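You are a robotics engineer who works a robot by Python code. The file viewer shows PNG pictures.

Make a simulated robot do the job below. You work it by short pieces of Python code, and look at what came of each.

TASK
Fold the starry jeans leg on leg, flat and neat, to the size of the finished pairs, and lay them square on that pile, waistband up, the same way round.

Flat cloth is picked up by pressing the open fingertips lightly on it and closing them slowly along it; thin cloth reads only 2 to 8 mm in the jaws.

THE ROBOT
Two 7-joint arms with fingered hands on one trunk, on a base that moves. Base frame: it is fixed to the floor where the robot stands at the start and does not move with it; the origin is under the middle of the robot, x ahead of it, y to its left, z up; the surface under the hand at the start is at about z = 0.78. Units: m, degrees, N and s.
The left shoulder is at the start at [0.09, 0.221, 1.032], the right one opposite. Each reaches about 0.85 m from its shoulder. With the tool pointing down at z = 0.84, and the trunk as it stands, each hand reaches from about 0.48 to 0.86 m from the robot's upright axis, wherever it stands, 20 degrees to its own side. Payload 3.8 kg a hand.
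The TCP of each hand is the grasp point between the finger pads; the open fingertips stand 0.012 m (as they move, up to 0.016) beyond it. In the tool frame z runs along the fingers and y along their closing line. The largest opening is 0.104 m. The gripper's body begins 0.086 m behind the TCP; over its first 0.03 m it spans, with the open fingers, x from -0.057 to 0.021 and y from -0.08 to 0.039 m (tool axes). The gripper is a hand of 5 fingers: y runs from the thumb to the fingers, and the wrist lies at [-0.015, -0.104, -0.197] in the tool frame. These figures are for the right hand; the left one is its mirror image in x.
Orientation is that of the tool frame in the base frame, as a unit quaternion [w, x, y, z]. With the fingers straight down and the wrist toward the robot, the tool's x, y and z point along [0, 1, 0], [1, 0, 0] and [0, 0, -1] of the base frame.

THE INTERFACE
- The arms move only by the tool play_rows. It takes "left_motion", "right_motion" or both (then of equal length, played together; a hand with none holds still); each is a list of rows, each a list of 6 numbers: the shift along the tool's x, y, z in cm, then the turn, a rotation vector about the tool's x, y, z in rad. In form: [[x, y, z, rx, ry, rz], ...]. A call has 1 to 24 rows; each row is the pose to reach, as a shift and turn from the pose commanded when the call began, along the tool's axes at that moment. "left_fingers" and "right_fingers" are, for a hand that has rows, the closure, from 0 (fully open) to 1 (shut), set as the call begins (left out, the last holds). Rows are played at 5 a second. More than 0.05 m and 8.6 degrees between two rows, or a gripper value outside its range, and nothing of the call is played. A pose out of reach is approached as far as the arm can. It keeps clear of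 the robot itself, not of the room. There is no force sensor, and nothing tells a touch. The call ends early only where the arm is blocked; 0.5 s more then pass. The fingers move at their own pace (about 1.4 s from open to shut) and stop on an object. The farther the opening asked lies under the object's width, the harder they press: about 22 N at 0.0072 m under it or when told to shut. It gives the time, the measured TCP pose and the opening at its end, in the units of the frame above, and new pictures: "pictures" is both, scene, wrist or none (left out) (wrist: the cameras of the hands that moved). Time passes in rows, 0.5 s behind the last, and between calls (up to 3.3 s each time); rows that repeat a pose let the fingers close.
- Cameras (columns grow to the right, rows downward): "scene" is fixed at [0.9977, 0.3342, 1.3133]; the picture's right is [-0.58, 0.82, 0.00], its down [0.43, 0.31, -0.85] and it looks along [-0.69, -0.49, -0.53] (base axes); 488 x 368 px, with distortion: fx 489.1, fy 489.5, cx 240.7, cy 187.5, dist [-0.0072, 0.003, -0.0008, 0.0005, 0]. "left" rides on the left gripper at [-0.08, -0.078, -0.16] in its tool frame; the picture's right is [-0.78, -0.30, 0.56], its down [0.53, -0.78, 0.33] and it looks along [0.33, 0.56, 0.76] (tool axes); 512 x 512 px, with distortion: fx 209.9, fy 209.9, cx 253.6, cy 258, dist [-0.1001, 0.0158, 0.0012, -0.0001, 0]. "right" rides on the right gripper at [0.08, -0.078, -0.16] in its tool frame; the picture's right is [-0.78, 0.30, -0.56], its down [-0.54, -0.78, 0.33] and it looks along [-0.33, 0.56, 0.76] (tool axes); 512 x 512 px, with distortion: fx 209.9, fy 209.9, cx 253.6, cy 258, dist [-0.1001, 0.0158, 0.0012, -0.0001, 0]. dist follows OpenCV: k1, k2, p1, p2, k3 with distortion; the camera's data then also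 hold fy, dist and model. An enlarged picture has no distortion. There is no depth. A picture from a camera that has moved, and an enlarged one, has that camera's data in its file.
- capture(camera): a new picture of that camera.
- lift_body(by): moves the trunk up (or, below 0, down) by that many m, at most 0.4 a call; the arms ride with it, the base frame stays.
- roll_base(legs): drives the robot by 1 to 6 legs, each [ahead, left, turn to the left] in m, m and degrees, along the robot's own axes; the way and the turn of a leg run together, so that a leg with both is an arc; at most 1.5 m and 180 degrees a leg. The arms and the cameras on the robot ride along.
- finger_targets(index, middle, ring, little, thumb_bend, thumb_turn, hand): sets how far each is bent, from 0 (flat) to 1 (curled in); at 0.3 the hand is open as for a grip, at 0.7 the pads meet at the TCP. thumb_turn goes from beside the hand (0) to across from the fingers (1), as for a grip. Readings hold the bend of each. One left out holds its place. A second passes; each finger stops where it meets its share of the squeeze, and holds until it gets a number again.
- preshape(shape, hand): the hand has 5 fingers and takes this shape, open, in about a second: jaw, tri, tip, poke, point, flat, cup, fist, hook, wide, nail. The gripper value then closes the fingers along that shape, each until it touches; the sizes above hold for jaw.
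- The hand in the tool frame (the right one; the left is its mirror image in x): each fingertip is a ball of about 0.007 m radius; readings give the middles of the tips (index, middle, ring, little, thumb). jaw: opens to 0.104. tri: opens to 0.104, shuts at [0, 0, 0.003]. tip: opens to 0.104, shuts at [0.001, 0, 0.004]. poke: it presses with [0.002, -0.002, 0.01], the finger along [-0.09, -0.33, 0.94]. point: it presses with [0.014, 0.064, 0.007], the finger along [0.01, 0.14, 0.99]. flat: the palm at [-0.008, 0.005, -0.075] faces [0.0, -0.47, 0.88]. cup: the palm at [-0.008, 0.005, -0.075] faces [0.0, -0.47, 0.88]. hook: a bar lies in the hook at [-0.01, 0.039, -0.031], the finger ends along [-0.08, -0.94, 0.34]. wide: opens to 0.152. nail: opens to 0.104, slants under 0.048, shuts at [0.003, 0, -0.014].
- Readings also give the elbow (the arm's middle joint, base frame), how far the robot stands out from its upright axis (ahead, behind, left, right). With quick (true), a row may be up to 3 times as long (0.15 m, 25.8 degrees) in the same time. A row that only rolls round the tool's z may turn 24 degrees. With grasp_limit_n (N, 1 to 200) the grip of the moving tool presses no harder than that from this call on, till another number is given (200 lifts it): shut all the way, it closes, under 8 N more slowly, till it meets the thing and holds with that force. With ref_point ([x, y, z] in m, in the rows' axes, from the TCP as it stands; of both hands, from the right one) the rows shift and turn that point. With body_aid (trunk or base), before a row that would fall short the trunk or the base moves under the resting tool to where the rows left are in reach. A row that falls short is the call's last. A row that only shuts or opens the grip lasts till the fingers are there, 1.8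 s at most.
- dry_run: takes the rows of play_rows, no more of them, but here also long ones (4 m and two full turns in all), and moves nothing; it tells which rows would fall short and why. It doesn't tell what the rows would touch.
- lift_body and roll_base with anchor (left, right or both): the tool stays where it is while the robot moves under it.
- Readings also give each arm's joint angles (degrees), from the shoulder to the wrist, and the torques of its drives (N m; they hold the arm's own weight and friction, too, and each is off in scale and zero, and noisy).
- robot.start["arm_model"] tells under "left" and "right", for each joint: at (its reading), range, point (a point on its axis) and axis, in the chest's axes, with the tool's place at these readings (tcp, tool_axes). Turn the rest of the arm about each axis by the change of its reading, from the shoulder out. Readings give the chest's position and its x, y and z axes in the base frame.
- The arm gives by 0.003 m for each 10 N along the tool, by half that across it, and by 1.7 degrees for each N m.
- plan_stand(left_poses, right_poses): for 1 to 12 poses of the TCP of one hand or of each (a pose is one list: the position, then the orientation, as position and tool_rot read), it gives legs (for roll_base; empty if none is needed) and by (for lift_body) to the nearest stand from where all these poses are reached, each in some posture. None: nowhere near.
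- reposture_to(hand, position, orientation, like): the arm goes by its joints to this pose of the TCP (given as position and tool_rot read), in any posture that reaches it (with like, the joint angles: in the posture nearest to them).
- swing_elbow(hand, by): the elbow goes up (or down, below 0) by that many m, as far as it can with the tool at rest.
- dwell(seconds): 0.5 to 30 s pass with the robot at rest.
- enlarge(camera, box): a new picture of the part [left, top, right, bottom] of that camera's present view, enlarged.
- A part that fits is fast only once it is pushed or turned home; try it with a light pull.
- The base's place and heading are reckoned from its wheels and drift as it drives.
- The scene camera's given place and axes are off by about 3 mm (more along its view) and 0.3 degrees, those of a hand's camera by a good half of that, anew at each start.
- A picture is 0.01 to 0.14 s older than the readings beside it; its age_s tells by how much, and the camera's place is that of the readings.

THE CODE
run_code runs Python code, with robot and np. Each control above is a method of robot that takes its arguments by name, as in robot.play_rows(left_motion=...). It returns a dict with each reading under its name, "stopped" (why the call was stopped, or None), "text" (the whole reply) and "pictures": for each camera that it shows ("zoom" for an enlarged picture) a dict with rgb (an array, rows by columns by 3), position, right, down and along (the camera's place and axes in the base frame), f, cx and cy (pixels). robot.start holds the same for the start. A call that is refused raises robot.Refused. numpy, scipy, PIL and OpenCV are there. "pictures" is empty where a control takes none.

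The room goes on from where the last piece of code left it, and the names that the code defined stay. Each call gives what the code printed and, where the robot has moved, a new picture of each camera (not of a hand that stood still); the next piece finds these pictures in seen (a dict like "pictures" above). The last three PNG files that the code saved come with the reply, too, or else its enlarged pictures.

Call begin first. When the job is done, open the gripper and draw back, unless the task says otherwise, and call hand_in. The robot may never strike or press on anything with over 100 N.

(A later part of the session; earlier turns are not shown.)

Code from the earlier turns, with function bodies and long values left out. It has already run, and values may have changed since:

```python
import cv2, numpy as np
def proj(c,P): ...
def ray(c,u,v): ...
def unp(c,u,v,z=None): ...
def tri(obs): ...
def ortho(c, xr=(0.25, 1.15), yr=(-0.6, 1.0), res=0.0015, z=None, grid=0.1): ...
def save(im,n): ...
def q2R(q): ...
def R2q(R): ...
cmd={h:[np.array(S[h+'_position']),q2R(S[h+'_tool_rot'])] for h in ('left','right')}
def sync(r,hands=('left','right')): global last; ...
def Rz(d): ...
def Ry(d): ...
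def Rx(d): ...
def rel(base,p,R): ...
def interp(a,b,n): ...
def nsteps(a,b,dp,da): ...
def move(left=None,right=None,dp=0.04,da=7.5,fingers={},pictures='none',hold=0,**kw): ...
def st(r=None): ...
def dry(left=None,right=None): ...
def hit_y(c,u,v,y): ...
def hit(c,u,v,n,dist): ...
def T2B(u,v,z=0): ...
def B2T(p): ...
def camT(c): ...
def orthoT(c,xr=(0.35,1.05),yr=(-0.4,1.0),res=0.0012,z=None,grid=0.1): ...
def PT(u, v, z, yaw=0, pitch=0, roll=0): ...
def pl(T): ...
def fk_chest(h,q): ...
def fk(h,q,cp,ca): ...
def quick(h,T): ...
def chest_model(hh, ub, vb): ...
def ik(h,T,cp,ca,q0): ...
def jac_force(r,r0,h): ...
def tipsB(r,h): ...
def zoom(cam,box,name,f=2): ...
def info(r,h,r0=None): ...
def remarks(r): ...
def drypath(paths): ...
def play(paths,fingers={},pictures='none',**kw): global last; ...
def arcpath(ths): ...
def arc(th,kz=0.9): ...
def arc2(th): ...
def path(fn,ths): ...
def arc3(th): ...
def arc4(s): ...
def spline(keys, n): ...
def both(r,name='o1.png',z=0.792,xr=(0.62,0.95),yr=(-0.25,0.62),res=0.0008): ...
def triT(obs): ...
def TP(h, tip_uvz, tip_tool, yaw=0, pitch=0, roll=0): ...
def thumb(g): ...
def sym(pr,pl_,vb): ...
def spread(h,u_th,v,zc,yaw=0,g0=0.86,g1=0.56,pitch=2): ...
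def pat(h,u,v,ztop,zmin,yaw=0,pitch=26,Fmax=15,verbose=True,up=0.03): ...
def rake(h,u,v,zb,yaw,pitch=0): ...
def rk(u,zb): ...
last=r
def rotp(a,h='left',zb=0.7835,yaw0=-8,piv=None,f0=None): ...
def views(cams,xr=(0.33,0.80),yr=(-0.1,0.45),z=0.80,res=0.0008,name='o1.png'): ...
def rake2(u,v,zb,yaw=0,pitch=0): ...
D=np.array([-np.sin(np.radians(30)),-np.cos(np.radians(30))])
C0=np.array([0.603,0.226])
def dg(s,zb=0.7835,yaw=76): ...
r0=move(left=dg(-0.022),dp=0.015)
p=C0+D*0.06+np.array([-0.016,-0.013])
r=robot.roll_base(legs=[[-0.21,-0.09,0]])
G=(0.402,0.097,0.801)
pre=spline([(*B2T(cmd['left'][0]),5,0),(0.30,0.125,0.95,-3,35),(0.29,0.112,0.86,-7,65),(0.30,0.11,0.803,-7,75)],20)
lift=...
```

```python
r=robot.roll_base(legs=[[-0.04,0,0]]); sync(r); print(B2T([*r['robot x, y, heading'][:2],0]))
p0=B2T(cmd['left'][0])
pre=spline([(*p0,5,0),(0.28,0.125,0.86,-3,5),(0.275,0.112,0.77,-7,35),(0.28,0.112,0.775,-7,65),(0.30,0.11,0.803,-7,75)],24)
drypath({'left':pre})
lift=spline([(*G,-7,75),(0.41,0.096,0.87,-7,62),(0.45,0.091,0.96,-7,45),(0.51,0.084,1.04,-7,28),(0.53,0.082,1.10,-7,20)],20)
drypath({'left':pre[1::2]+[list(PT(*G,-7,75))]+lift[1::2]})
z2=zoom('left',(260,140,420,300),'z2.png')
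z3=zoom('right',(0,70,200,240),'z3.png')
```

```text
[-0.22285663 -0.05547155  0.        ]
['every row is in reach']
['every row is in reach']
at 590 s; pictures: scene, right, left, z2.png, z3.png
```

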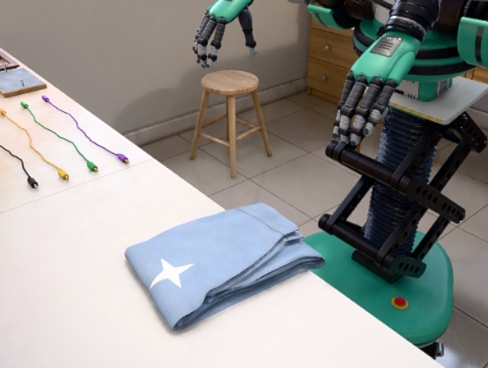

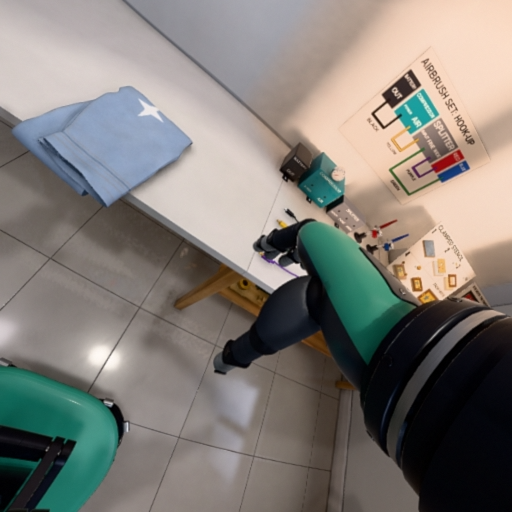

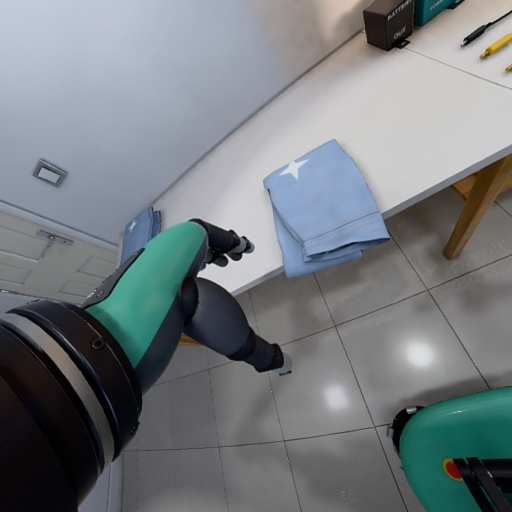

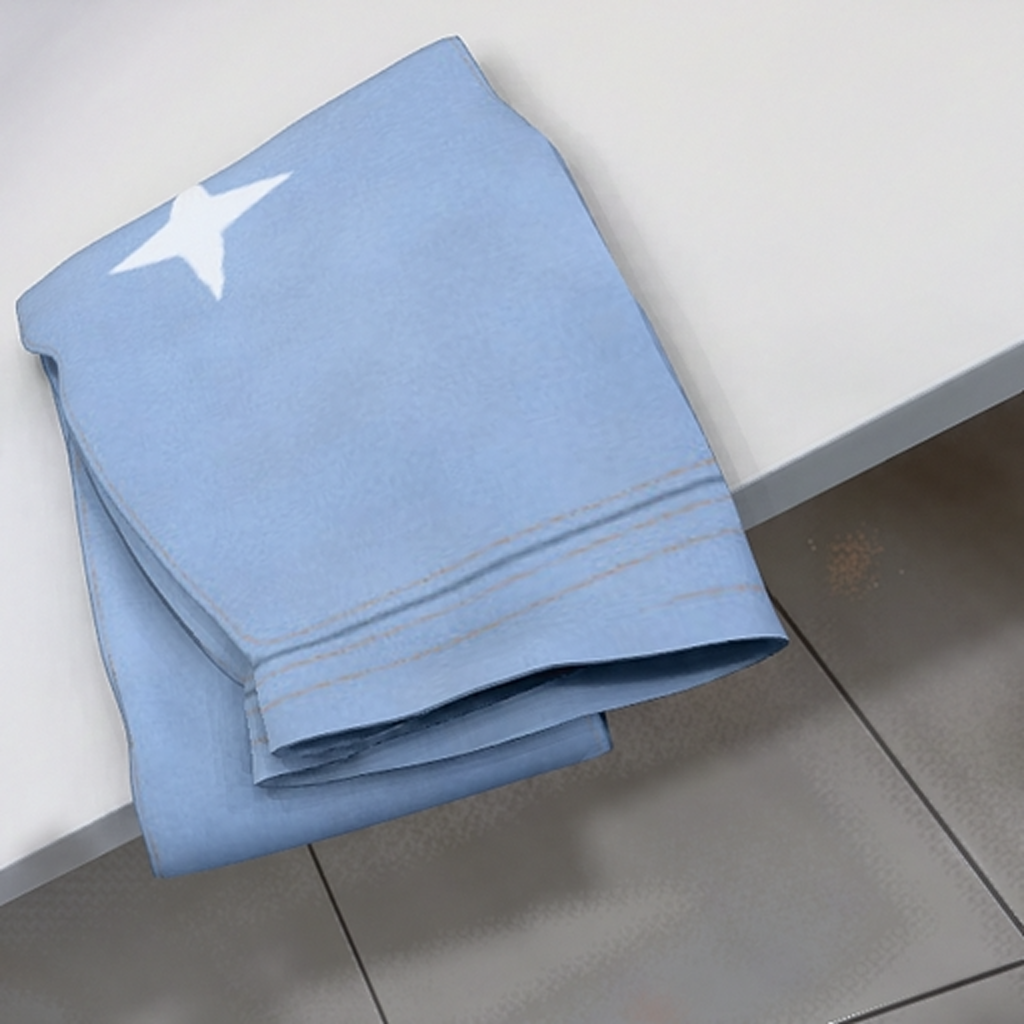

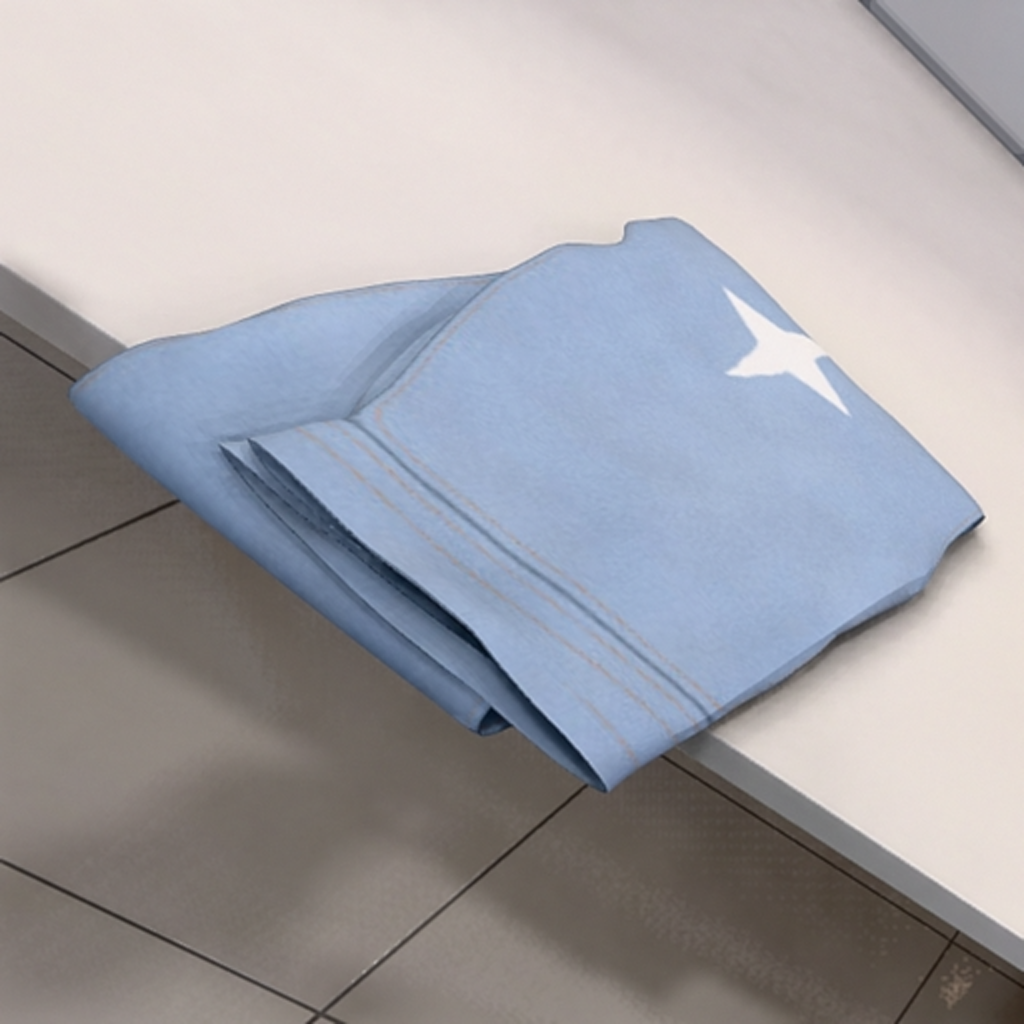

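```python
for nm,a,b in [('kneeL',(158,876),(72,392)),('kneeR',(611,748),(480,730)),('waistTL',(272,752),(249,438)),('waistBL',(255,784),(220,445)),('waistR',(788,640),(607,791)),('waist mid',(548,665),(475,632)),('hipR',(458,38),(985,517)),('star',(220,299),(726,373))]:
    print(nm,triT([(z2,a[0]/2,a[1]/2),(z3,b[0]/2,b[1]/2)]))
def onplane(c,px,py,z):
    d=np.array(c['along'])+np.array(c['right'])*(px-c['cx'])/c['f']+np.array(c['down'])*(py-c['cy'])/c['f']
    p=np.array(c['position']); return B2T(p+d*(z-p[2])/d[2]).round(4)
print('edge',onplane(z2,735/2,492/2,0.782),onplane(z2,130/2,803/2,0.782),onplane(z3,705/2,735/2,0.782))
r=play({'left':pre},pictures='wrist'); st()
```

```text
kneeL (array([0.3773, 0.1958, 0.7842]), array([0., 0.]))
kneeR (array([0.3579, 0.0539, 0.7645]), array([0.0003, 0.0003]))
waistTL (array([0.3812, 0.1372, 0.8171]), array([0.0009, 0.0009]))
waistBL (array([0.3804, 0.1486, 0.8045]), array([0.001, 0.001]))
waistR (array([0.3572, 0.0029, 0.7807]), array([0.0015, 0.0015]))
waist mid (array([0.3696, 0.0588, 0.8092]), array([0.0011, 0.0011]))
hipR (array([ 0.6175, -0.0259,  0.7981]), array([0.0015, 0.0015]))
star (array([0.5602, 0.0888, 0.8124]), array([0.0016, 0.0016]))
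edge [ 0.4067 -0.0092  0.782 ] [0.4086 0.1973 0.782 ] [ 0.4023 -0.0064  0.782 ]
left [0.3166 0.026  0.8027] err mm [-1.8 -1.2 -0.3] deg [-0.2  0.1  0.1] w 0.097 q [74.6, 51.9, -121.3, 109.5, -71.4, -90.7, 133.0] elb [0.1183, 0.3632, 0.979]
right [ 0.1828 -0.2667  0.9985] err mm [-0.7 -1.   0.5] deg [-0.  -0.2 -0. ] w 0.1039 q [109.8, 61.0, -75.7, 129.9, 71.5, -89.6, 67.2] elb [-0.1202, -0.5029, 1.1131]
base [-0.2294, 0.0051, -15.2] chest [-0.2001, -0.0018, 1.093] [-0.168, 0.288] t 597.5
at 598 s; pictures: scene, left
```

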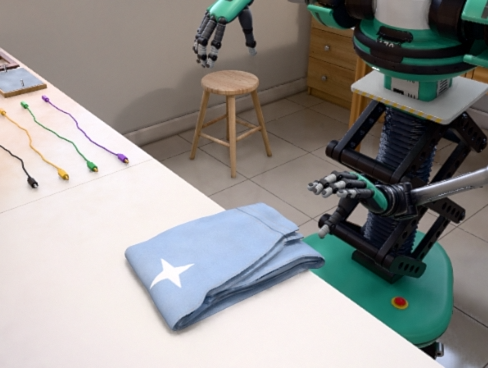

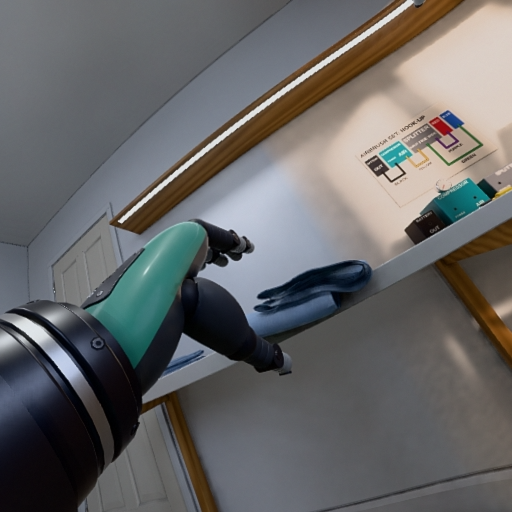

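```python
zA=zoom('left',(220,220,400,400),'z1.png')
cL=robot.capture(camera='left')['pictures']['left']
move(right=PT(0.33,-0.22,0.98,yaw=10,pitch=0))
r=move(right=PT(0.40,-0.20,0.98,yaw=20,pitch=40),pictures='wrist'); st()
cR=r['pictures']['right']
save(cv2.resize(cL['rgb'],None,fx=2,fy=2,interpolation=cv2.INTER_CUBIC),'z2.png'); save(cv2.resize(cR['rgb'],None,fx=2,fy=2,interpolation=cv2.INTER_CUBIC),'z3.png')
```

```text
left [0.3168 0.026  0.8024] err mm [-1.6 -1.2 -0.6] deg [-0.2  0.1  0.1] w 0.097 q [74.5, 51.8, -121.3, 109.2, -71.4, -90.8, 133.1] elb [0.1183, 0.3632, 0.979]
right [ 0.3326 -0.2984  0.9817] err mm [-0.7 -0.2  1.7] deg [-0.  -0.2 -0.2] w 0.1039 q [86.5, 66.2, -75.8, 120.3, 20.1, -36.8, 67.2] elb [-0.1495, -0.508, 1.0511]
base [-0.2294, 0.0051, -15.2] chest [-0.2003, -0.0017, 1.0935] [-0.168, 0.288] t 603.0
at 603 s; pictures: scene, right, z1.png, z2.png, z3.png
```

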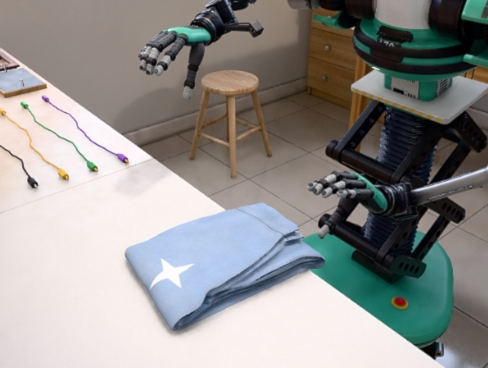

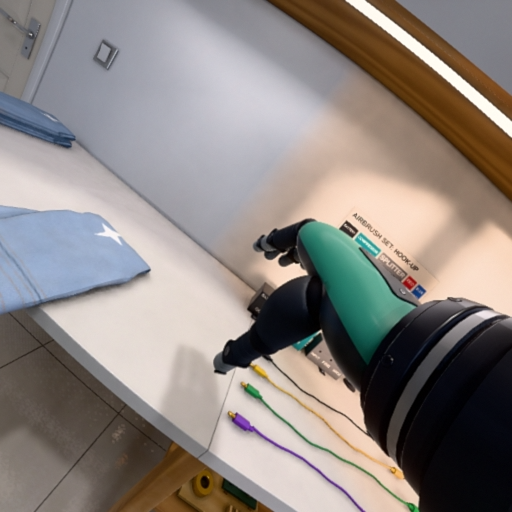

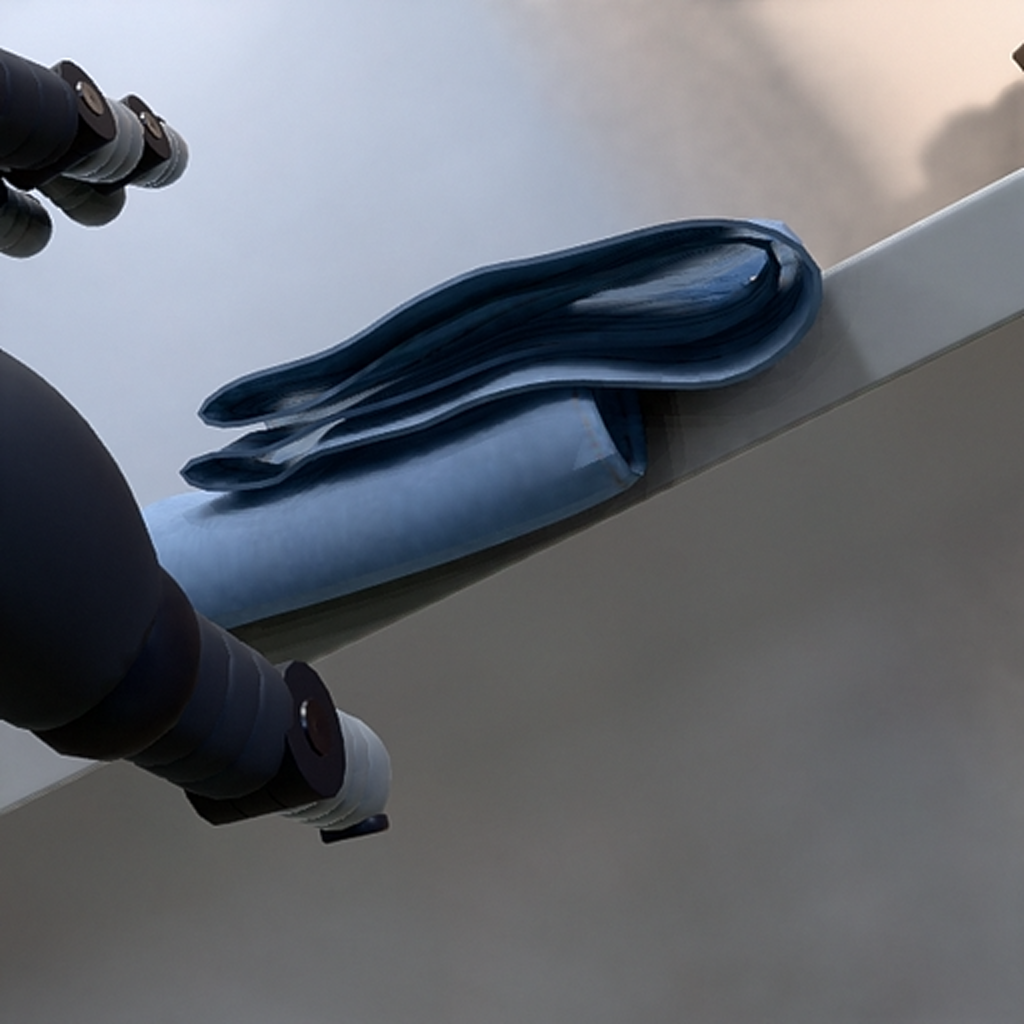

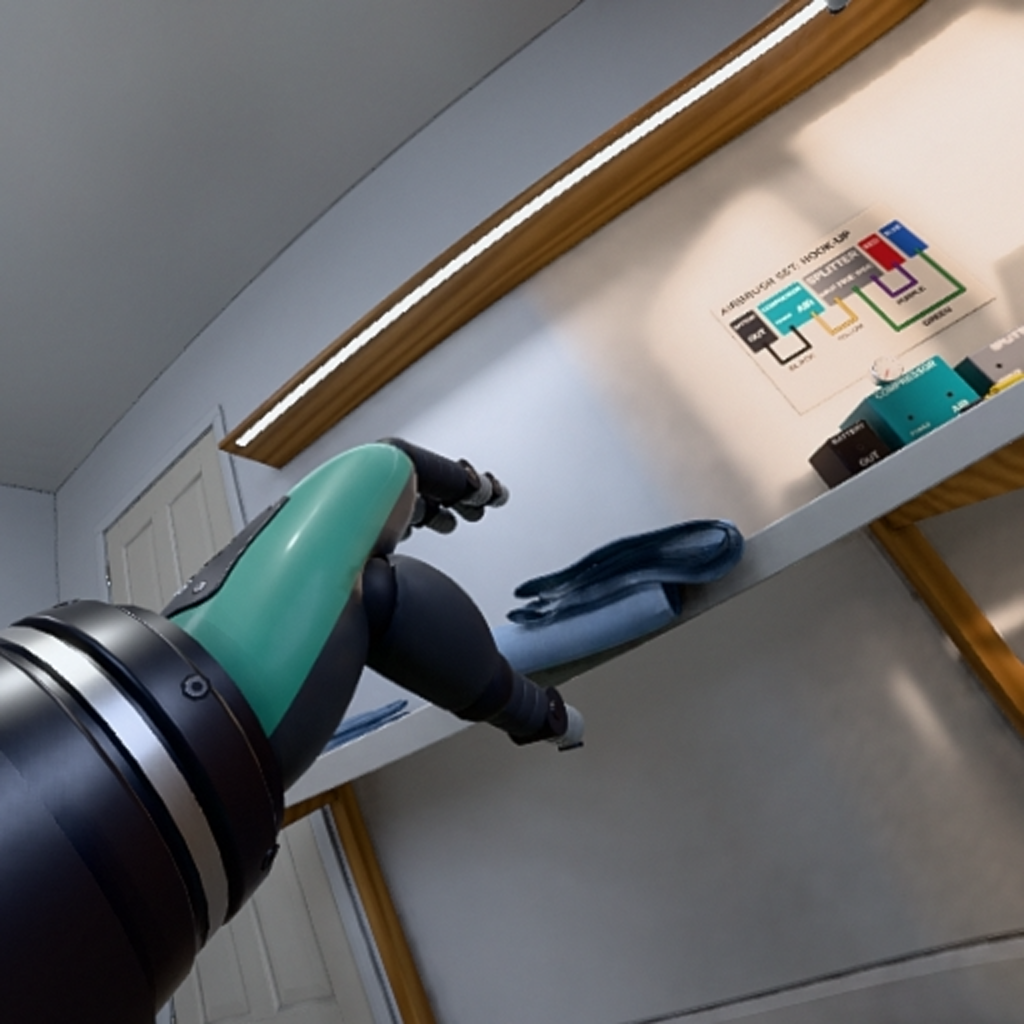

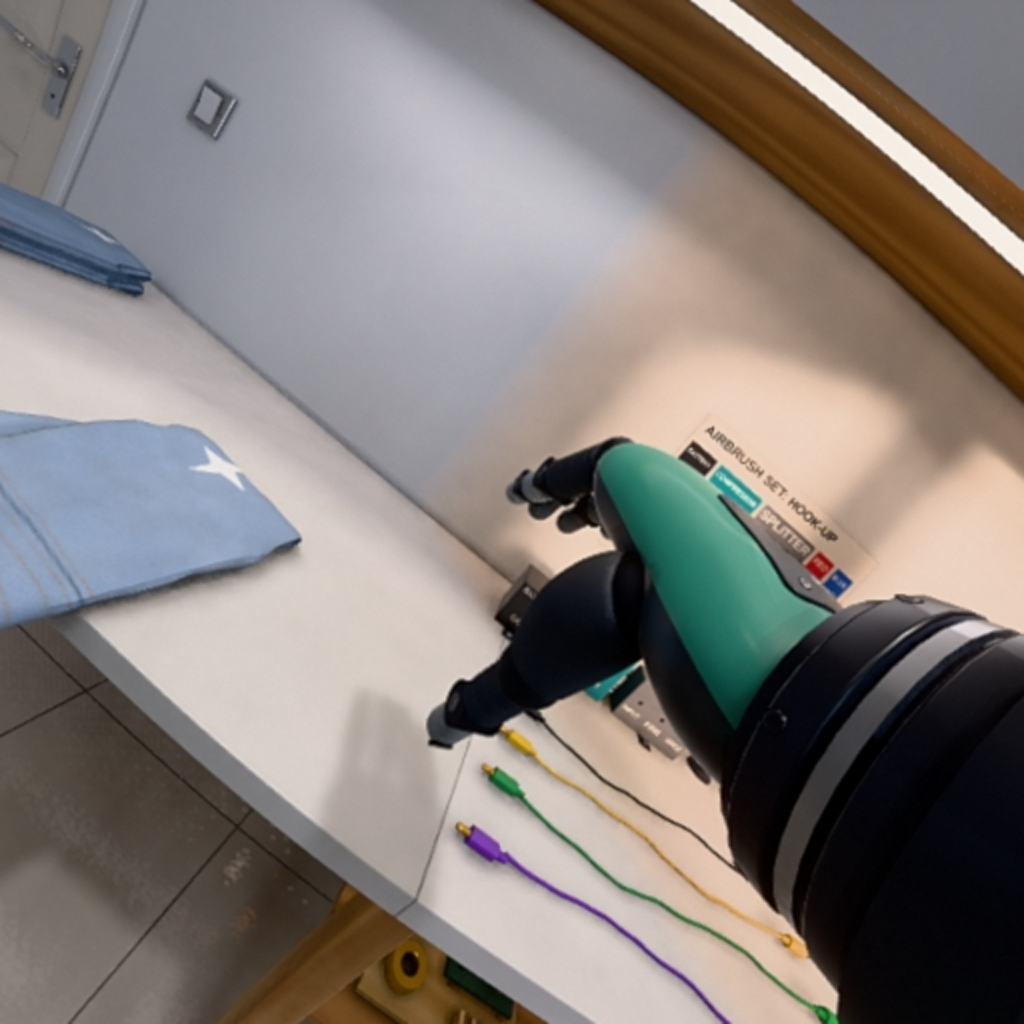

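```python
def rayT(c,px,py):
    x,y=cv2.undistortPoints(np.array([[[px,py]]],float),np.array([[c['f'],0,c['cx']],[0,c['f'],c['cy']],[0,0,1]]),np.array(c.get('dist',[0,0,0,0,0]),float))[0,0]
    d=np.array(c['along'])+x*np.array(c['right'])+y*np.array(c['down'])
    return B2T(c['position']),B2T(d)
print(cL.keys())
def onU(c,px,py,u):
    p,d=rayT(c,px,py); return (p+d*(u-p[0])/d[0]).round(3)
def onZ(c,px,py,z):
    p,d=rayT(c,px,py); return (p+d*(z-p[2])/d[2]).round(3)
a=onU(cL,530/2,277/2,0.985); print(a,onU(cL,280/2,467/2,0.985),onU(cR,730/2,140/2,0.985))
print('front',onZ(cL,218/2,447/2,a[2]),onZ(cL,500/2,212/2,a[2]),onZ(cR,900/2,110/2,a[2]))
```

```text
dict_keys(['position', 'right', 'down', 'along', 'f', 'cx', 'cy', 'fy', 'dist', 'model', 'age_s', 'rgb'])
[ 0.985 -0.077  1.623] [0.985 0.845 1.625] [ 0.985 -0.073  1.619]
front [0.78  0.847 1.623] [ 0.775 -0.078  1.623] [ 0.786 -0.238  1.623]
at 603 s; pictures: none, as the robot has not moved
```

```python
move(right=PT(0.42,-0.20,0.97,yaw=50,pitch=35))
r0=move(left=PT(0.33,0.106,0.80,-7,78),fingers={'left':0.1},hold=3,grasp_limit_n=6)
r=move(left=PT(0.392,0.098,0.80,-7,78),dp=0.008,pictures='wrist'); info(r,'left',r0)
print(np.round([B2T(p) for p in tipsB(r,'left')],4))
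zA=zoom('left',(190,200,430,440),'z1.png')
c=robot.capture(camera='right')['pictures']['right']; save(c['rgb'],'z2.png')
```

```text
left T=[0.3913 0.0954 0.802 ] err=[-0.7 -2.6  2. ] w=0.0938 bend=[0.34, 0.34, 0.34, 0.34, 0.34, 0.98] tipz=[0.8467 0.8467 0.8471 0.8514 0.7404] F=[-5.5  1.7 -0.3]
[[0.4052 0.0879 0.8537]
 [0.4074 0.1051 0.8537]
 [0.4057 0.1223 0.8541]
 [0.3903 0.1395 0.8584]
 [0.3829 0.0957 0.7474]]
at 610 s; pictures: scene, right, left, z1.png, z2.png
```

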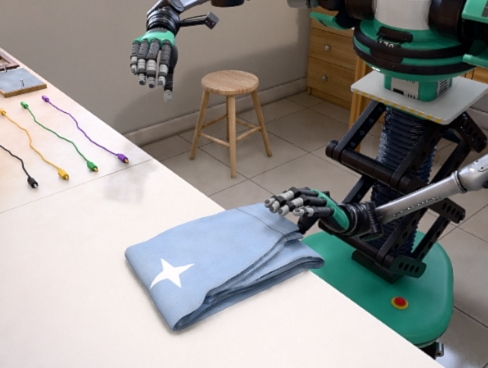

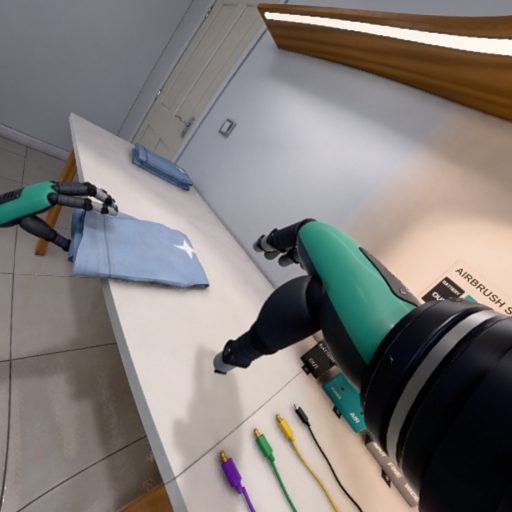

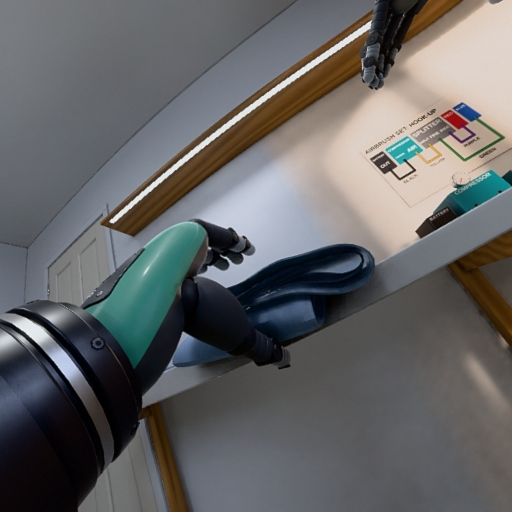

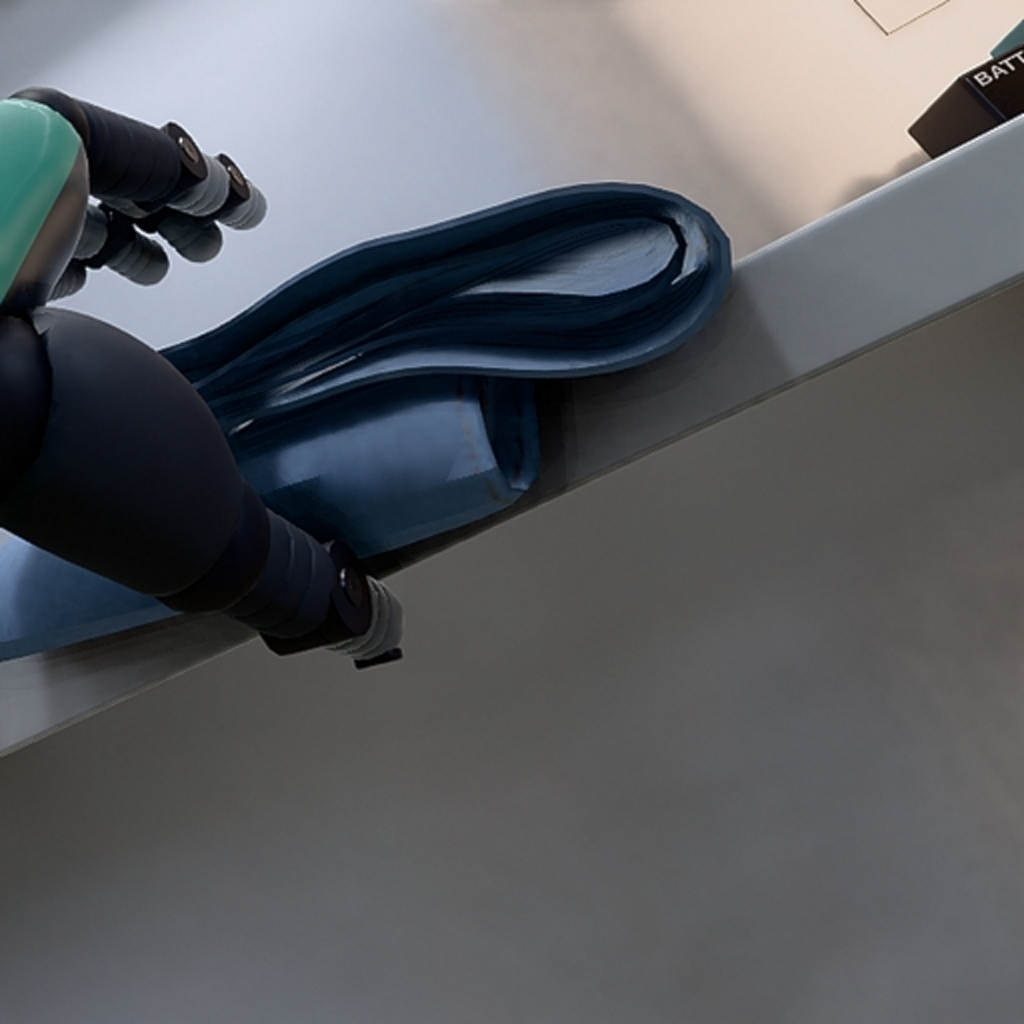

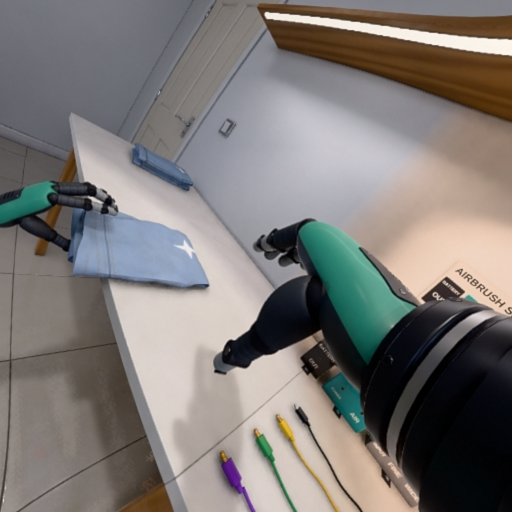

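```python
r=move(left=PT(0.391,0.099,0.812,-7,78),dp=0.003,fingers={'left':0.42},hold=3); info(r,'left',r0)
r=move(left=PT(0.393,0.099,0.832,-7,78),dp=0.004); info(r,'left',r0)
r=move(left=PT(0.408,0.097,0.833,-7,78),dp=0.003,pictures='wrist'); info(r,'left',r0)
print(np.round([B2T(p) for p in tipsB(r,'left')],4))
zA=zoom('left',(190,170,430,410),'z1.png')
zB=zoom('right',(20,160,220,310),'z2.png')
zC=zoom('scene',(110,150,380,350),'z3.png')
```

```text
left T=[0.3918 0.098  0.8118] err=[ 0.8 -1.  -0.2] w=0.0610 bend=[0.47, 0.47, 0.47, 0.47, 0.46, 0.99] tipz=[0.8401 0.8403 0.8421 0.8463 0.7653] F=[-7.9  3.   1. ]
left T=[0.3922 0.0981 0.8312] err=[-0.8 -0.9 -0.8] w=0.0604 bend=[0.47, 0.47, 0.47, 0.47, 0.47, 1.0] tipz=[0.8595 0.8597 0.8615 0.8657 0.7864] F=[-5.7  2.6 -1. ]
left T=[0.4078 0.0961 0.8323] err=[-0.2 -0.9 -0.7] w=0.0591 bend=[0.47, 0.47, 0.47, 0.47, 0.47, 1.0] tipz=[0.8605 0.8607 0.8625 0.8668 0.7875] F=[-9.9  3.3 -0.5]
[[0.4193 0.0883 0.8675]
 [0.4205 0.1053 0.8677]
 [0.4184 0.1228 0.8695]
 [0.4086 0.1393 0.8738]
 [0.4029 0.0963 0.7945]]
at 615 s; pictures: scene, left, z1.png, z2.png, z3.png
```

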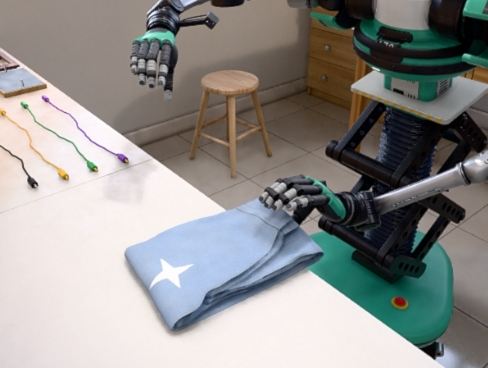

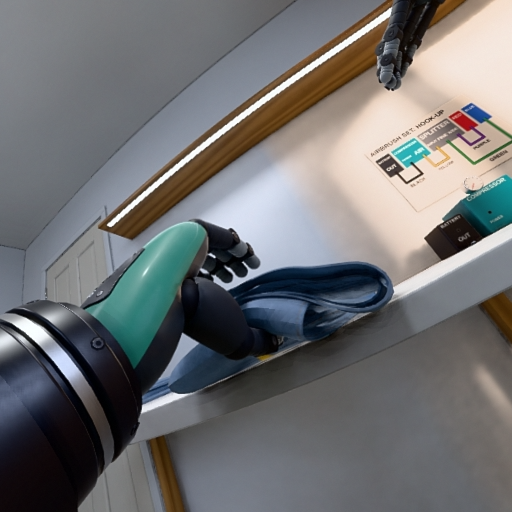

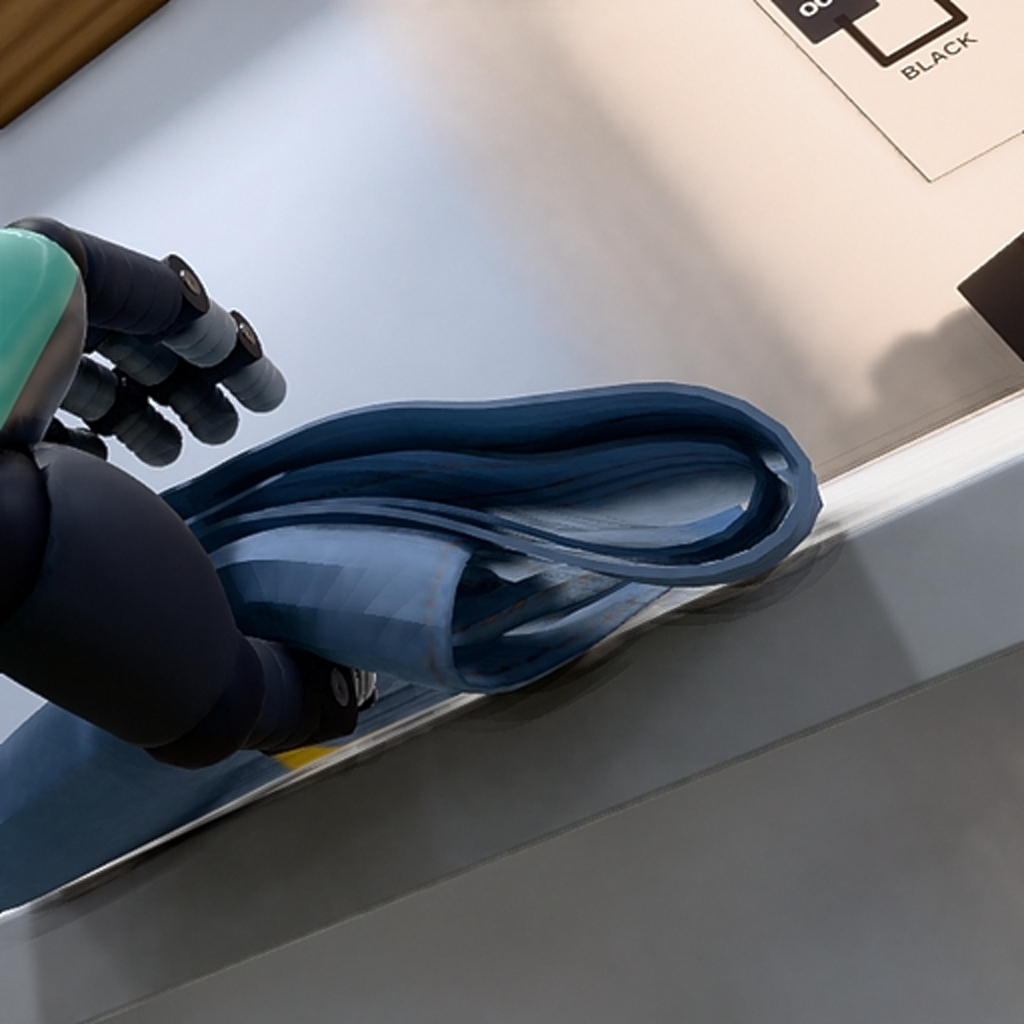

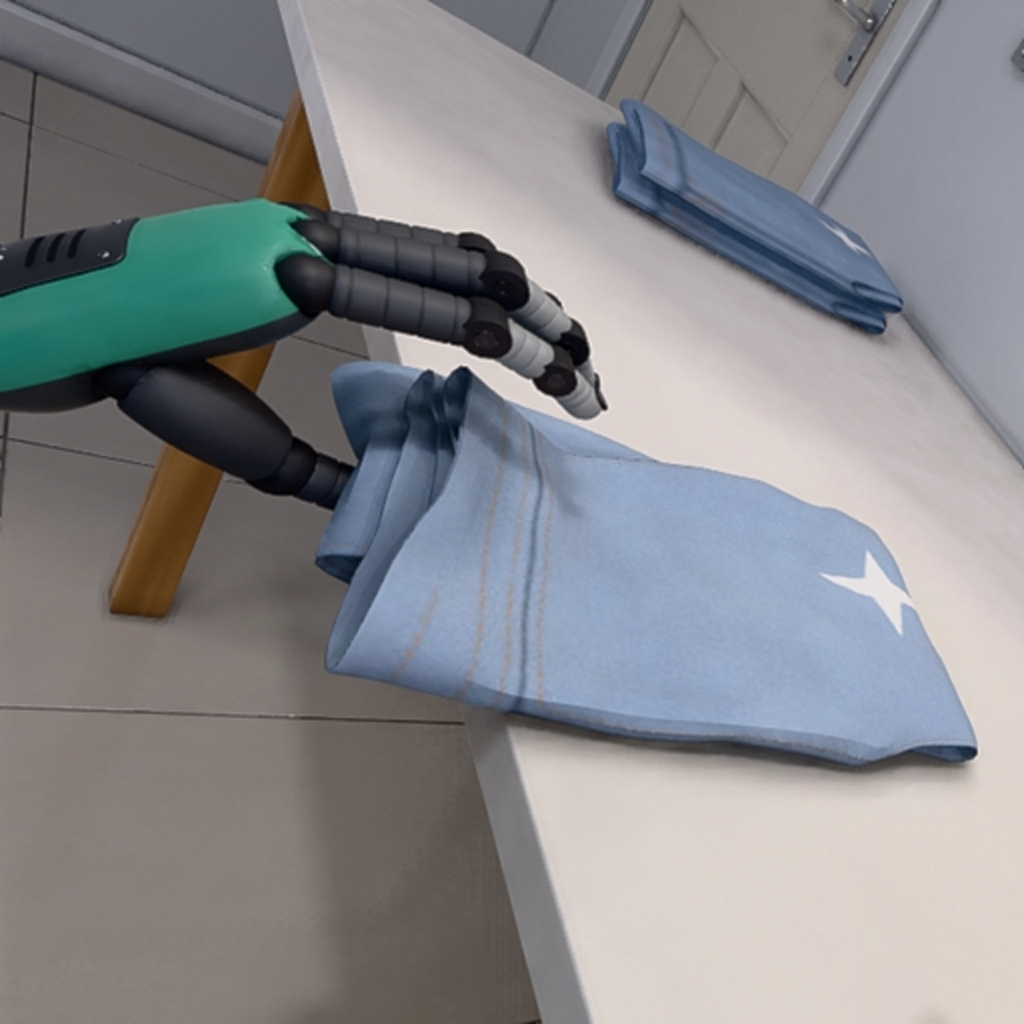

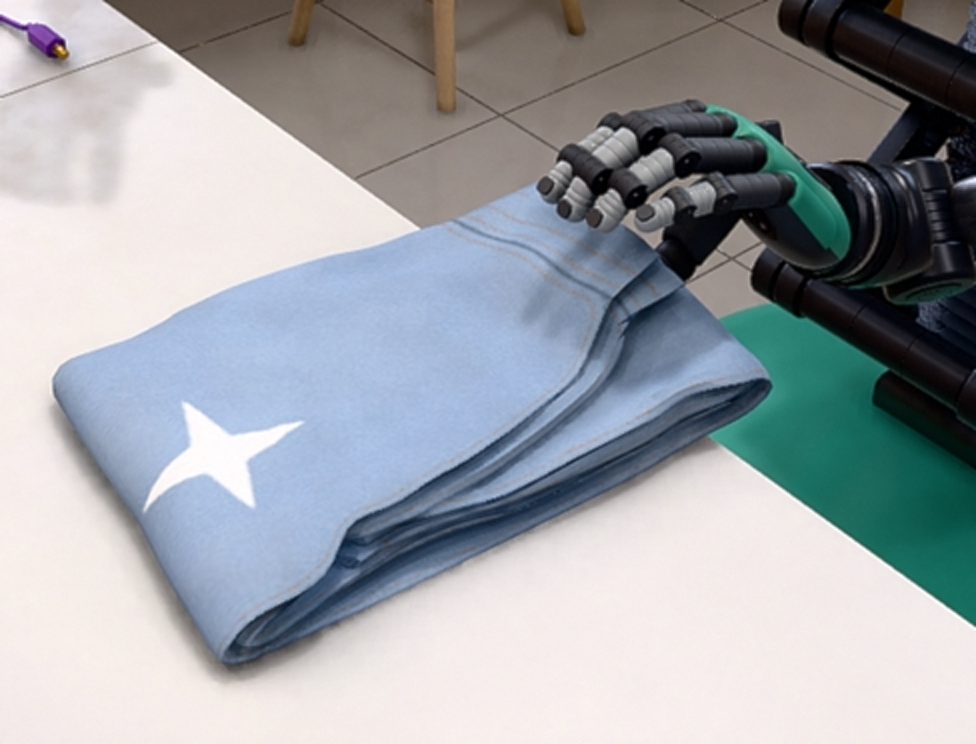

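```python
th=np.array(last['left_fingertips'][4]); print(th)
r=move(left=TP('left',(0.408,0.096,0.797),th,-7,66),dp=0.004,da=2.5); info(r,'left',r0)
r=move(left=cmd['left'],fingers={'left':1.0},hold=10,grasp_limit_n=6); info(r,'left',r0)
r=move(left=cmd['left'],fingers={'left':1.0},hold=5,grasp_limit_n=22,pictures='wrist'); info(r,'left',r0)
print(np.round(r['left_fingertips'],4))
zA=zoom('left',(190,170,430,410),'z1.png')
zB=zoom('right',(20,160,220,310),'z2.png')
zC=zoom('scene',(110,150,380,350),'z3.png')
```

```text
[-0.0002 -0.038   0.003 ]
left T=[0.4211 0.0929 0.8343] err=[ 0.4 -1.7  1.4] w=0.0602 bend=[0.47, 0.47, 0.47, 0.47, 0.47, 0.99] tipz=[0.8592 0.8596 0.8623 0.869  0.7906] F=[-8.   2.9 -0.5]
left T=[0.4211 0.0947 0.8336] err=[0.5 0.1 0.7] w=0.0000 bend=[0.7, 0.71, 0.71, 0.72, 0.62, 1.0] tipz=[0.8283 0.8255 0.8265 0.833  0.8036] F=[-8.8  2.7 -1.2]
left T=[0.4211 0.0945 0.8341] err=[ 0.4 -0.2  1.2] w=0.0000 bend=[0.7, 0.71, 0.71, 0.72, 0.62, 1.0] tipz=[0.8279 0.826  0.827  0.8335 0.8056] F=[-10.5   3.2  -0.4]
[[-0.0066  0.0026  0.004 ]
 [ 0.011   0.0014  0.0059]
 [ 0.0286  0.0002  0.0004]
 [ 0.043   0.0019 -0.0119]
 [-0.0013 -0.0218  0.004 ]]
at 622 s; pictures: scene, left, z1.png, z2.png, z3.png
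```

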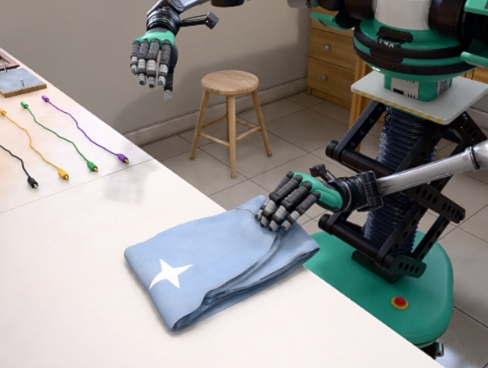

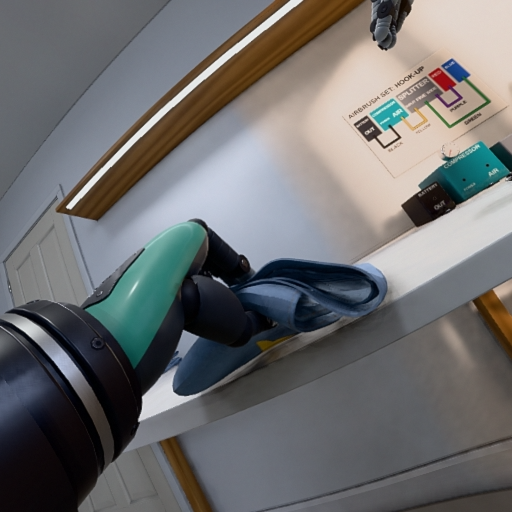

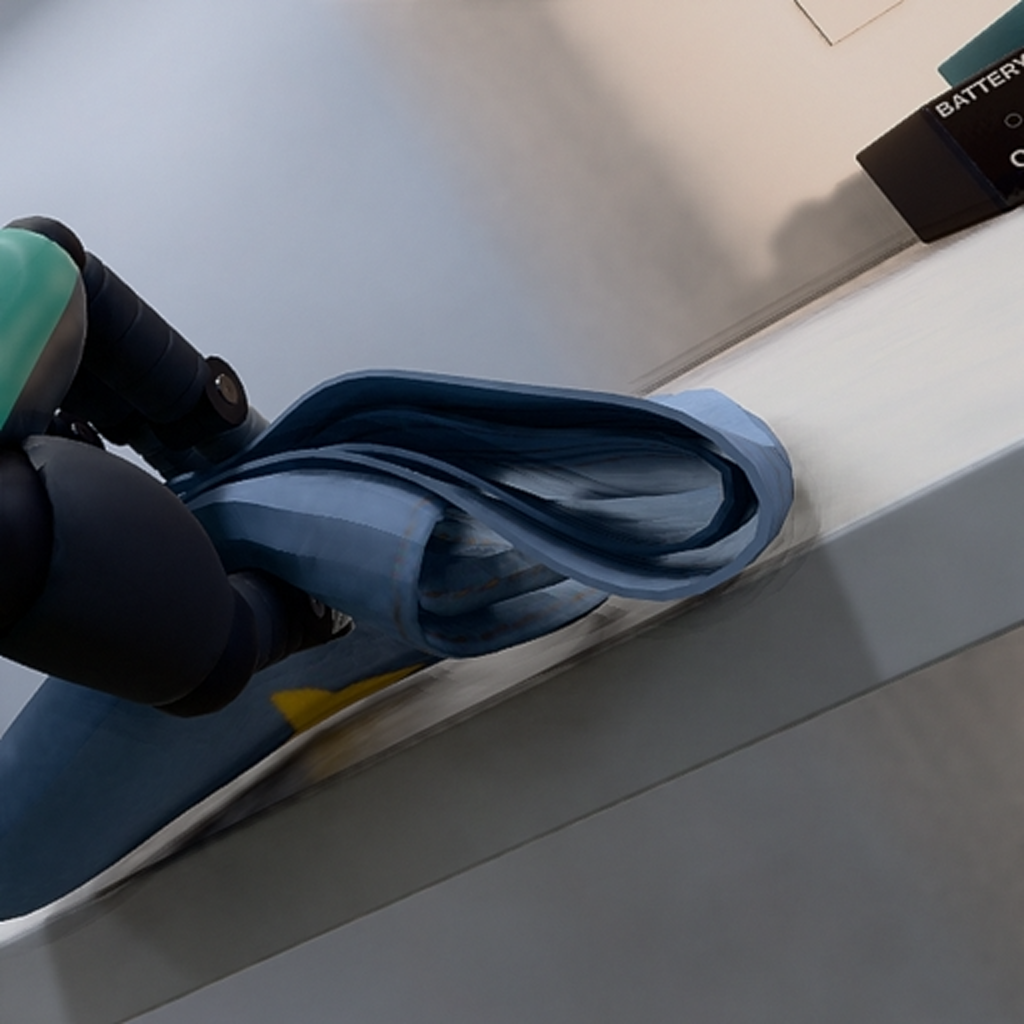

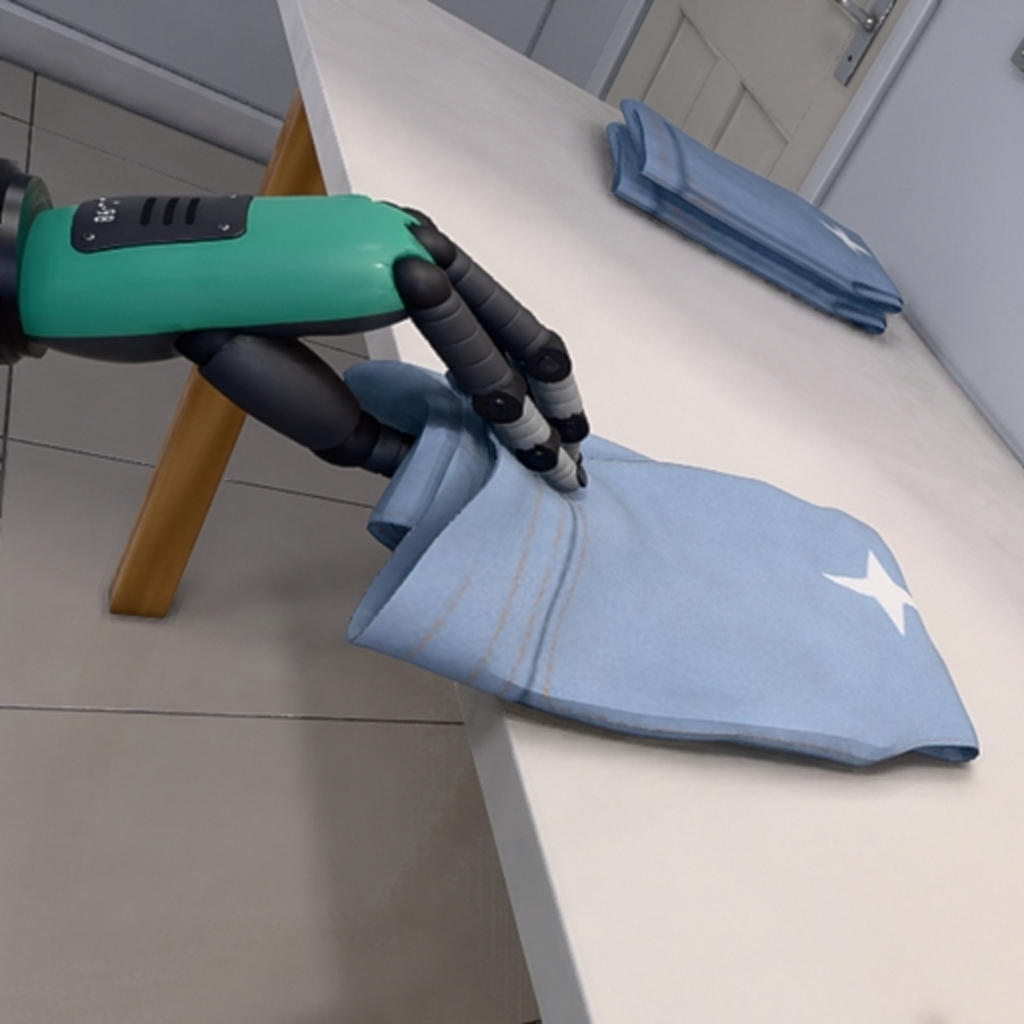

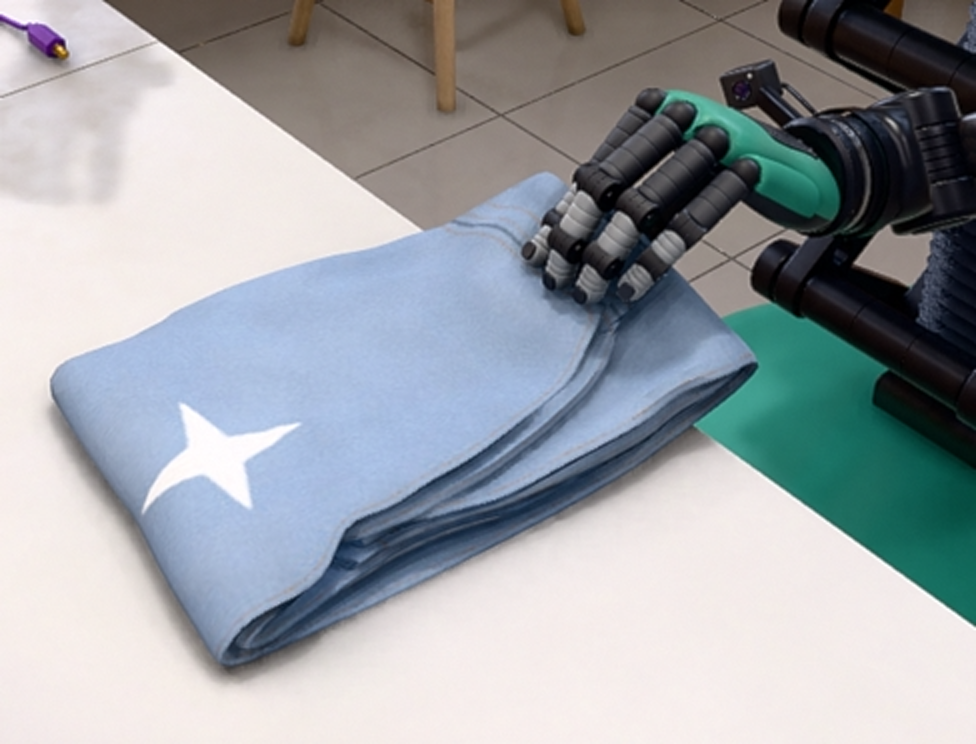

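```python
p0=B2T(cmd['left'][0])
r=play({'left':spline([(*p0,-7,66),(0.424,0.094,0.875,-7,57),(0.44,0.092,0.935,-7,45)],16)},pictures='wrist'); info(r,'left',r0)
print(np.round(r['left_fingertips'],4))
zB=zoom('right',(20,110,240,310),'z2.png')
zC=zoom('scene',(100,110,380,350),'z3.png')
```

```text
left T=[0.4416 0.093  0.9359] err=[1.6 1.  0.9] w=0.0000 bend=[0.7, 0.71, 0.71, 0.72, 0.62, 1.0] tipz=[0.9282 0.9257 0.9287 0.9386 0.9106] F=[-21.8   9.8  -0.4]
[[-0.0071  0.0027  0.0037]
 [ 0.011   0.0014  0.0059]
 [ 0.0286  0.0002  0.0004]
 [ 0.043   0.0019 -0.0119]
 [-0.0013 -0.0218  0.004 ]]
at 627 s; pictures: scene, left, z2.png, z3.png
```

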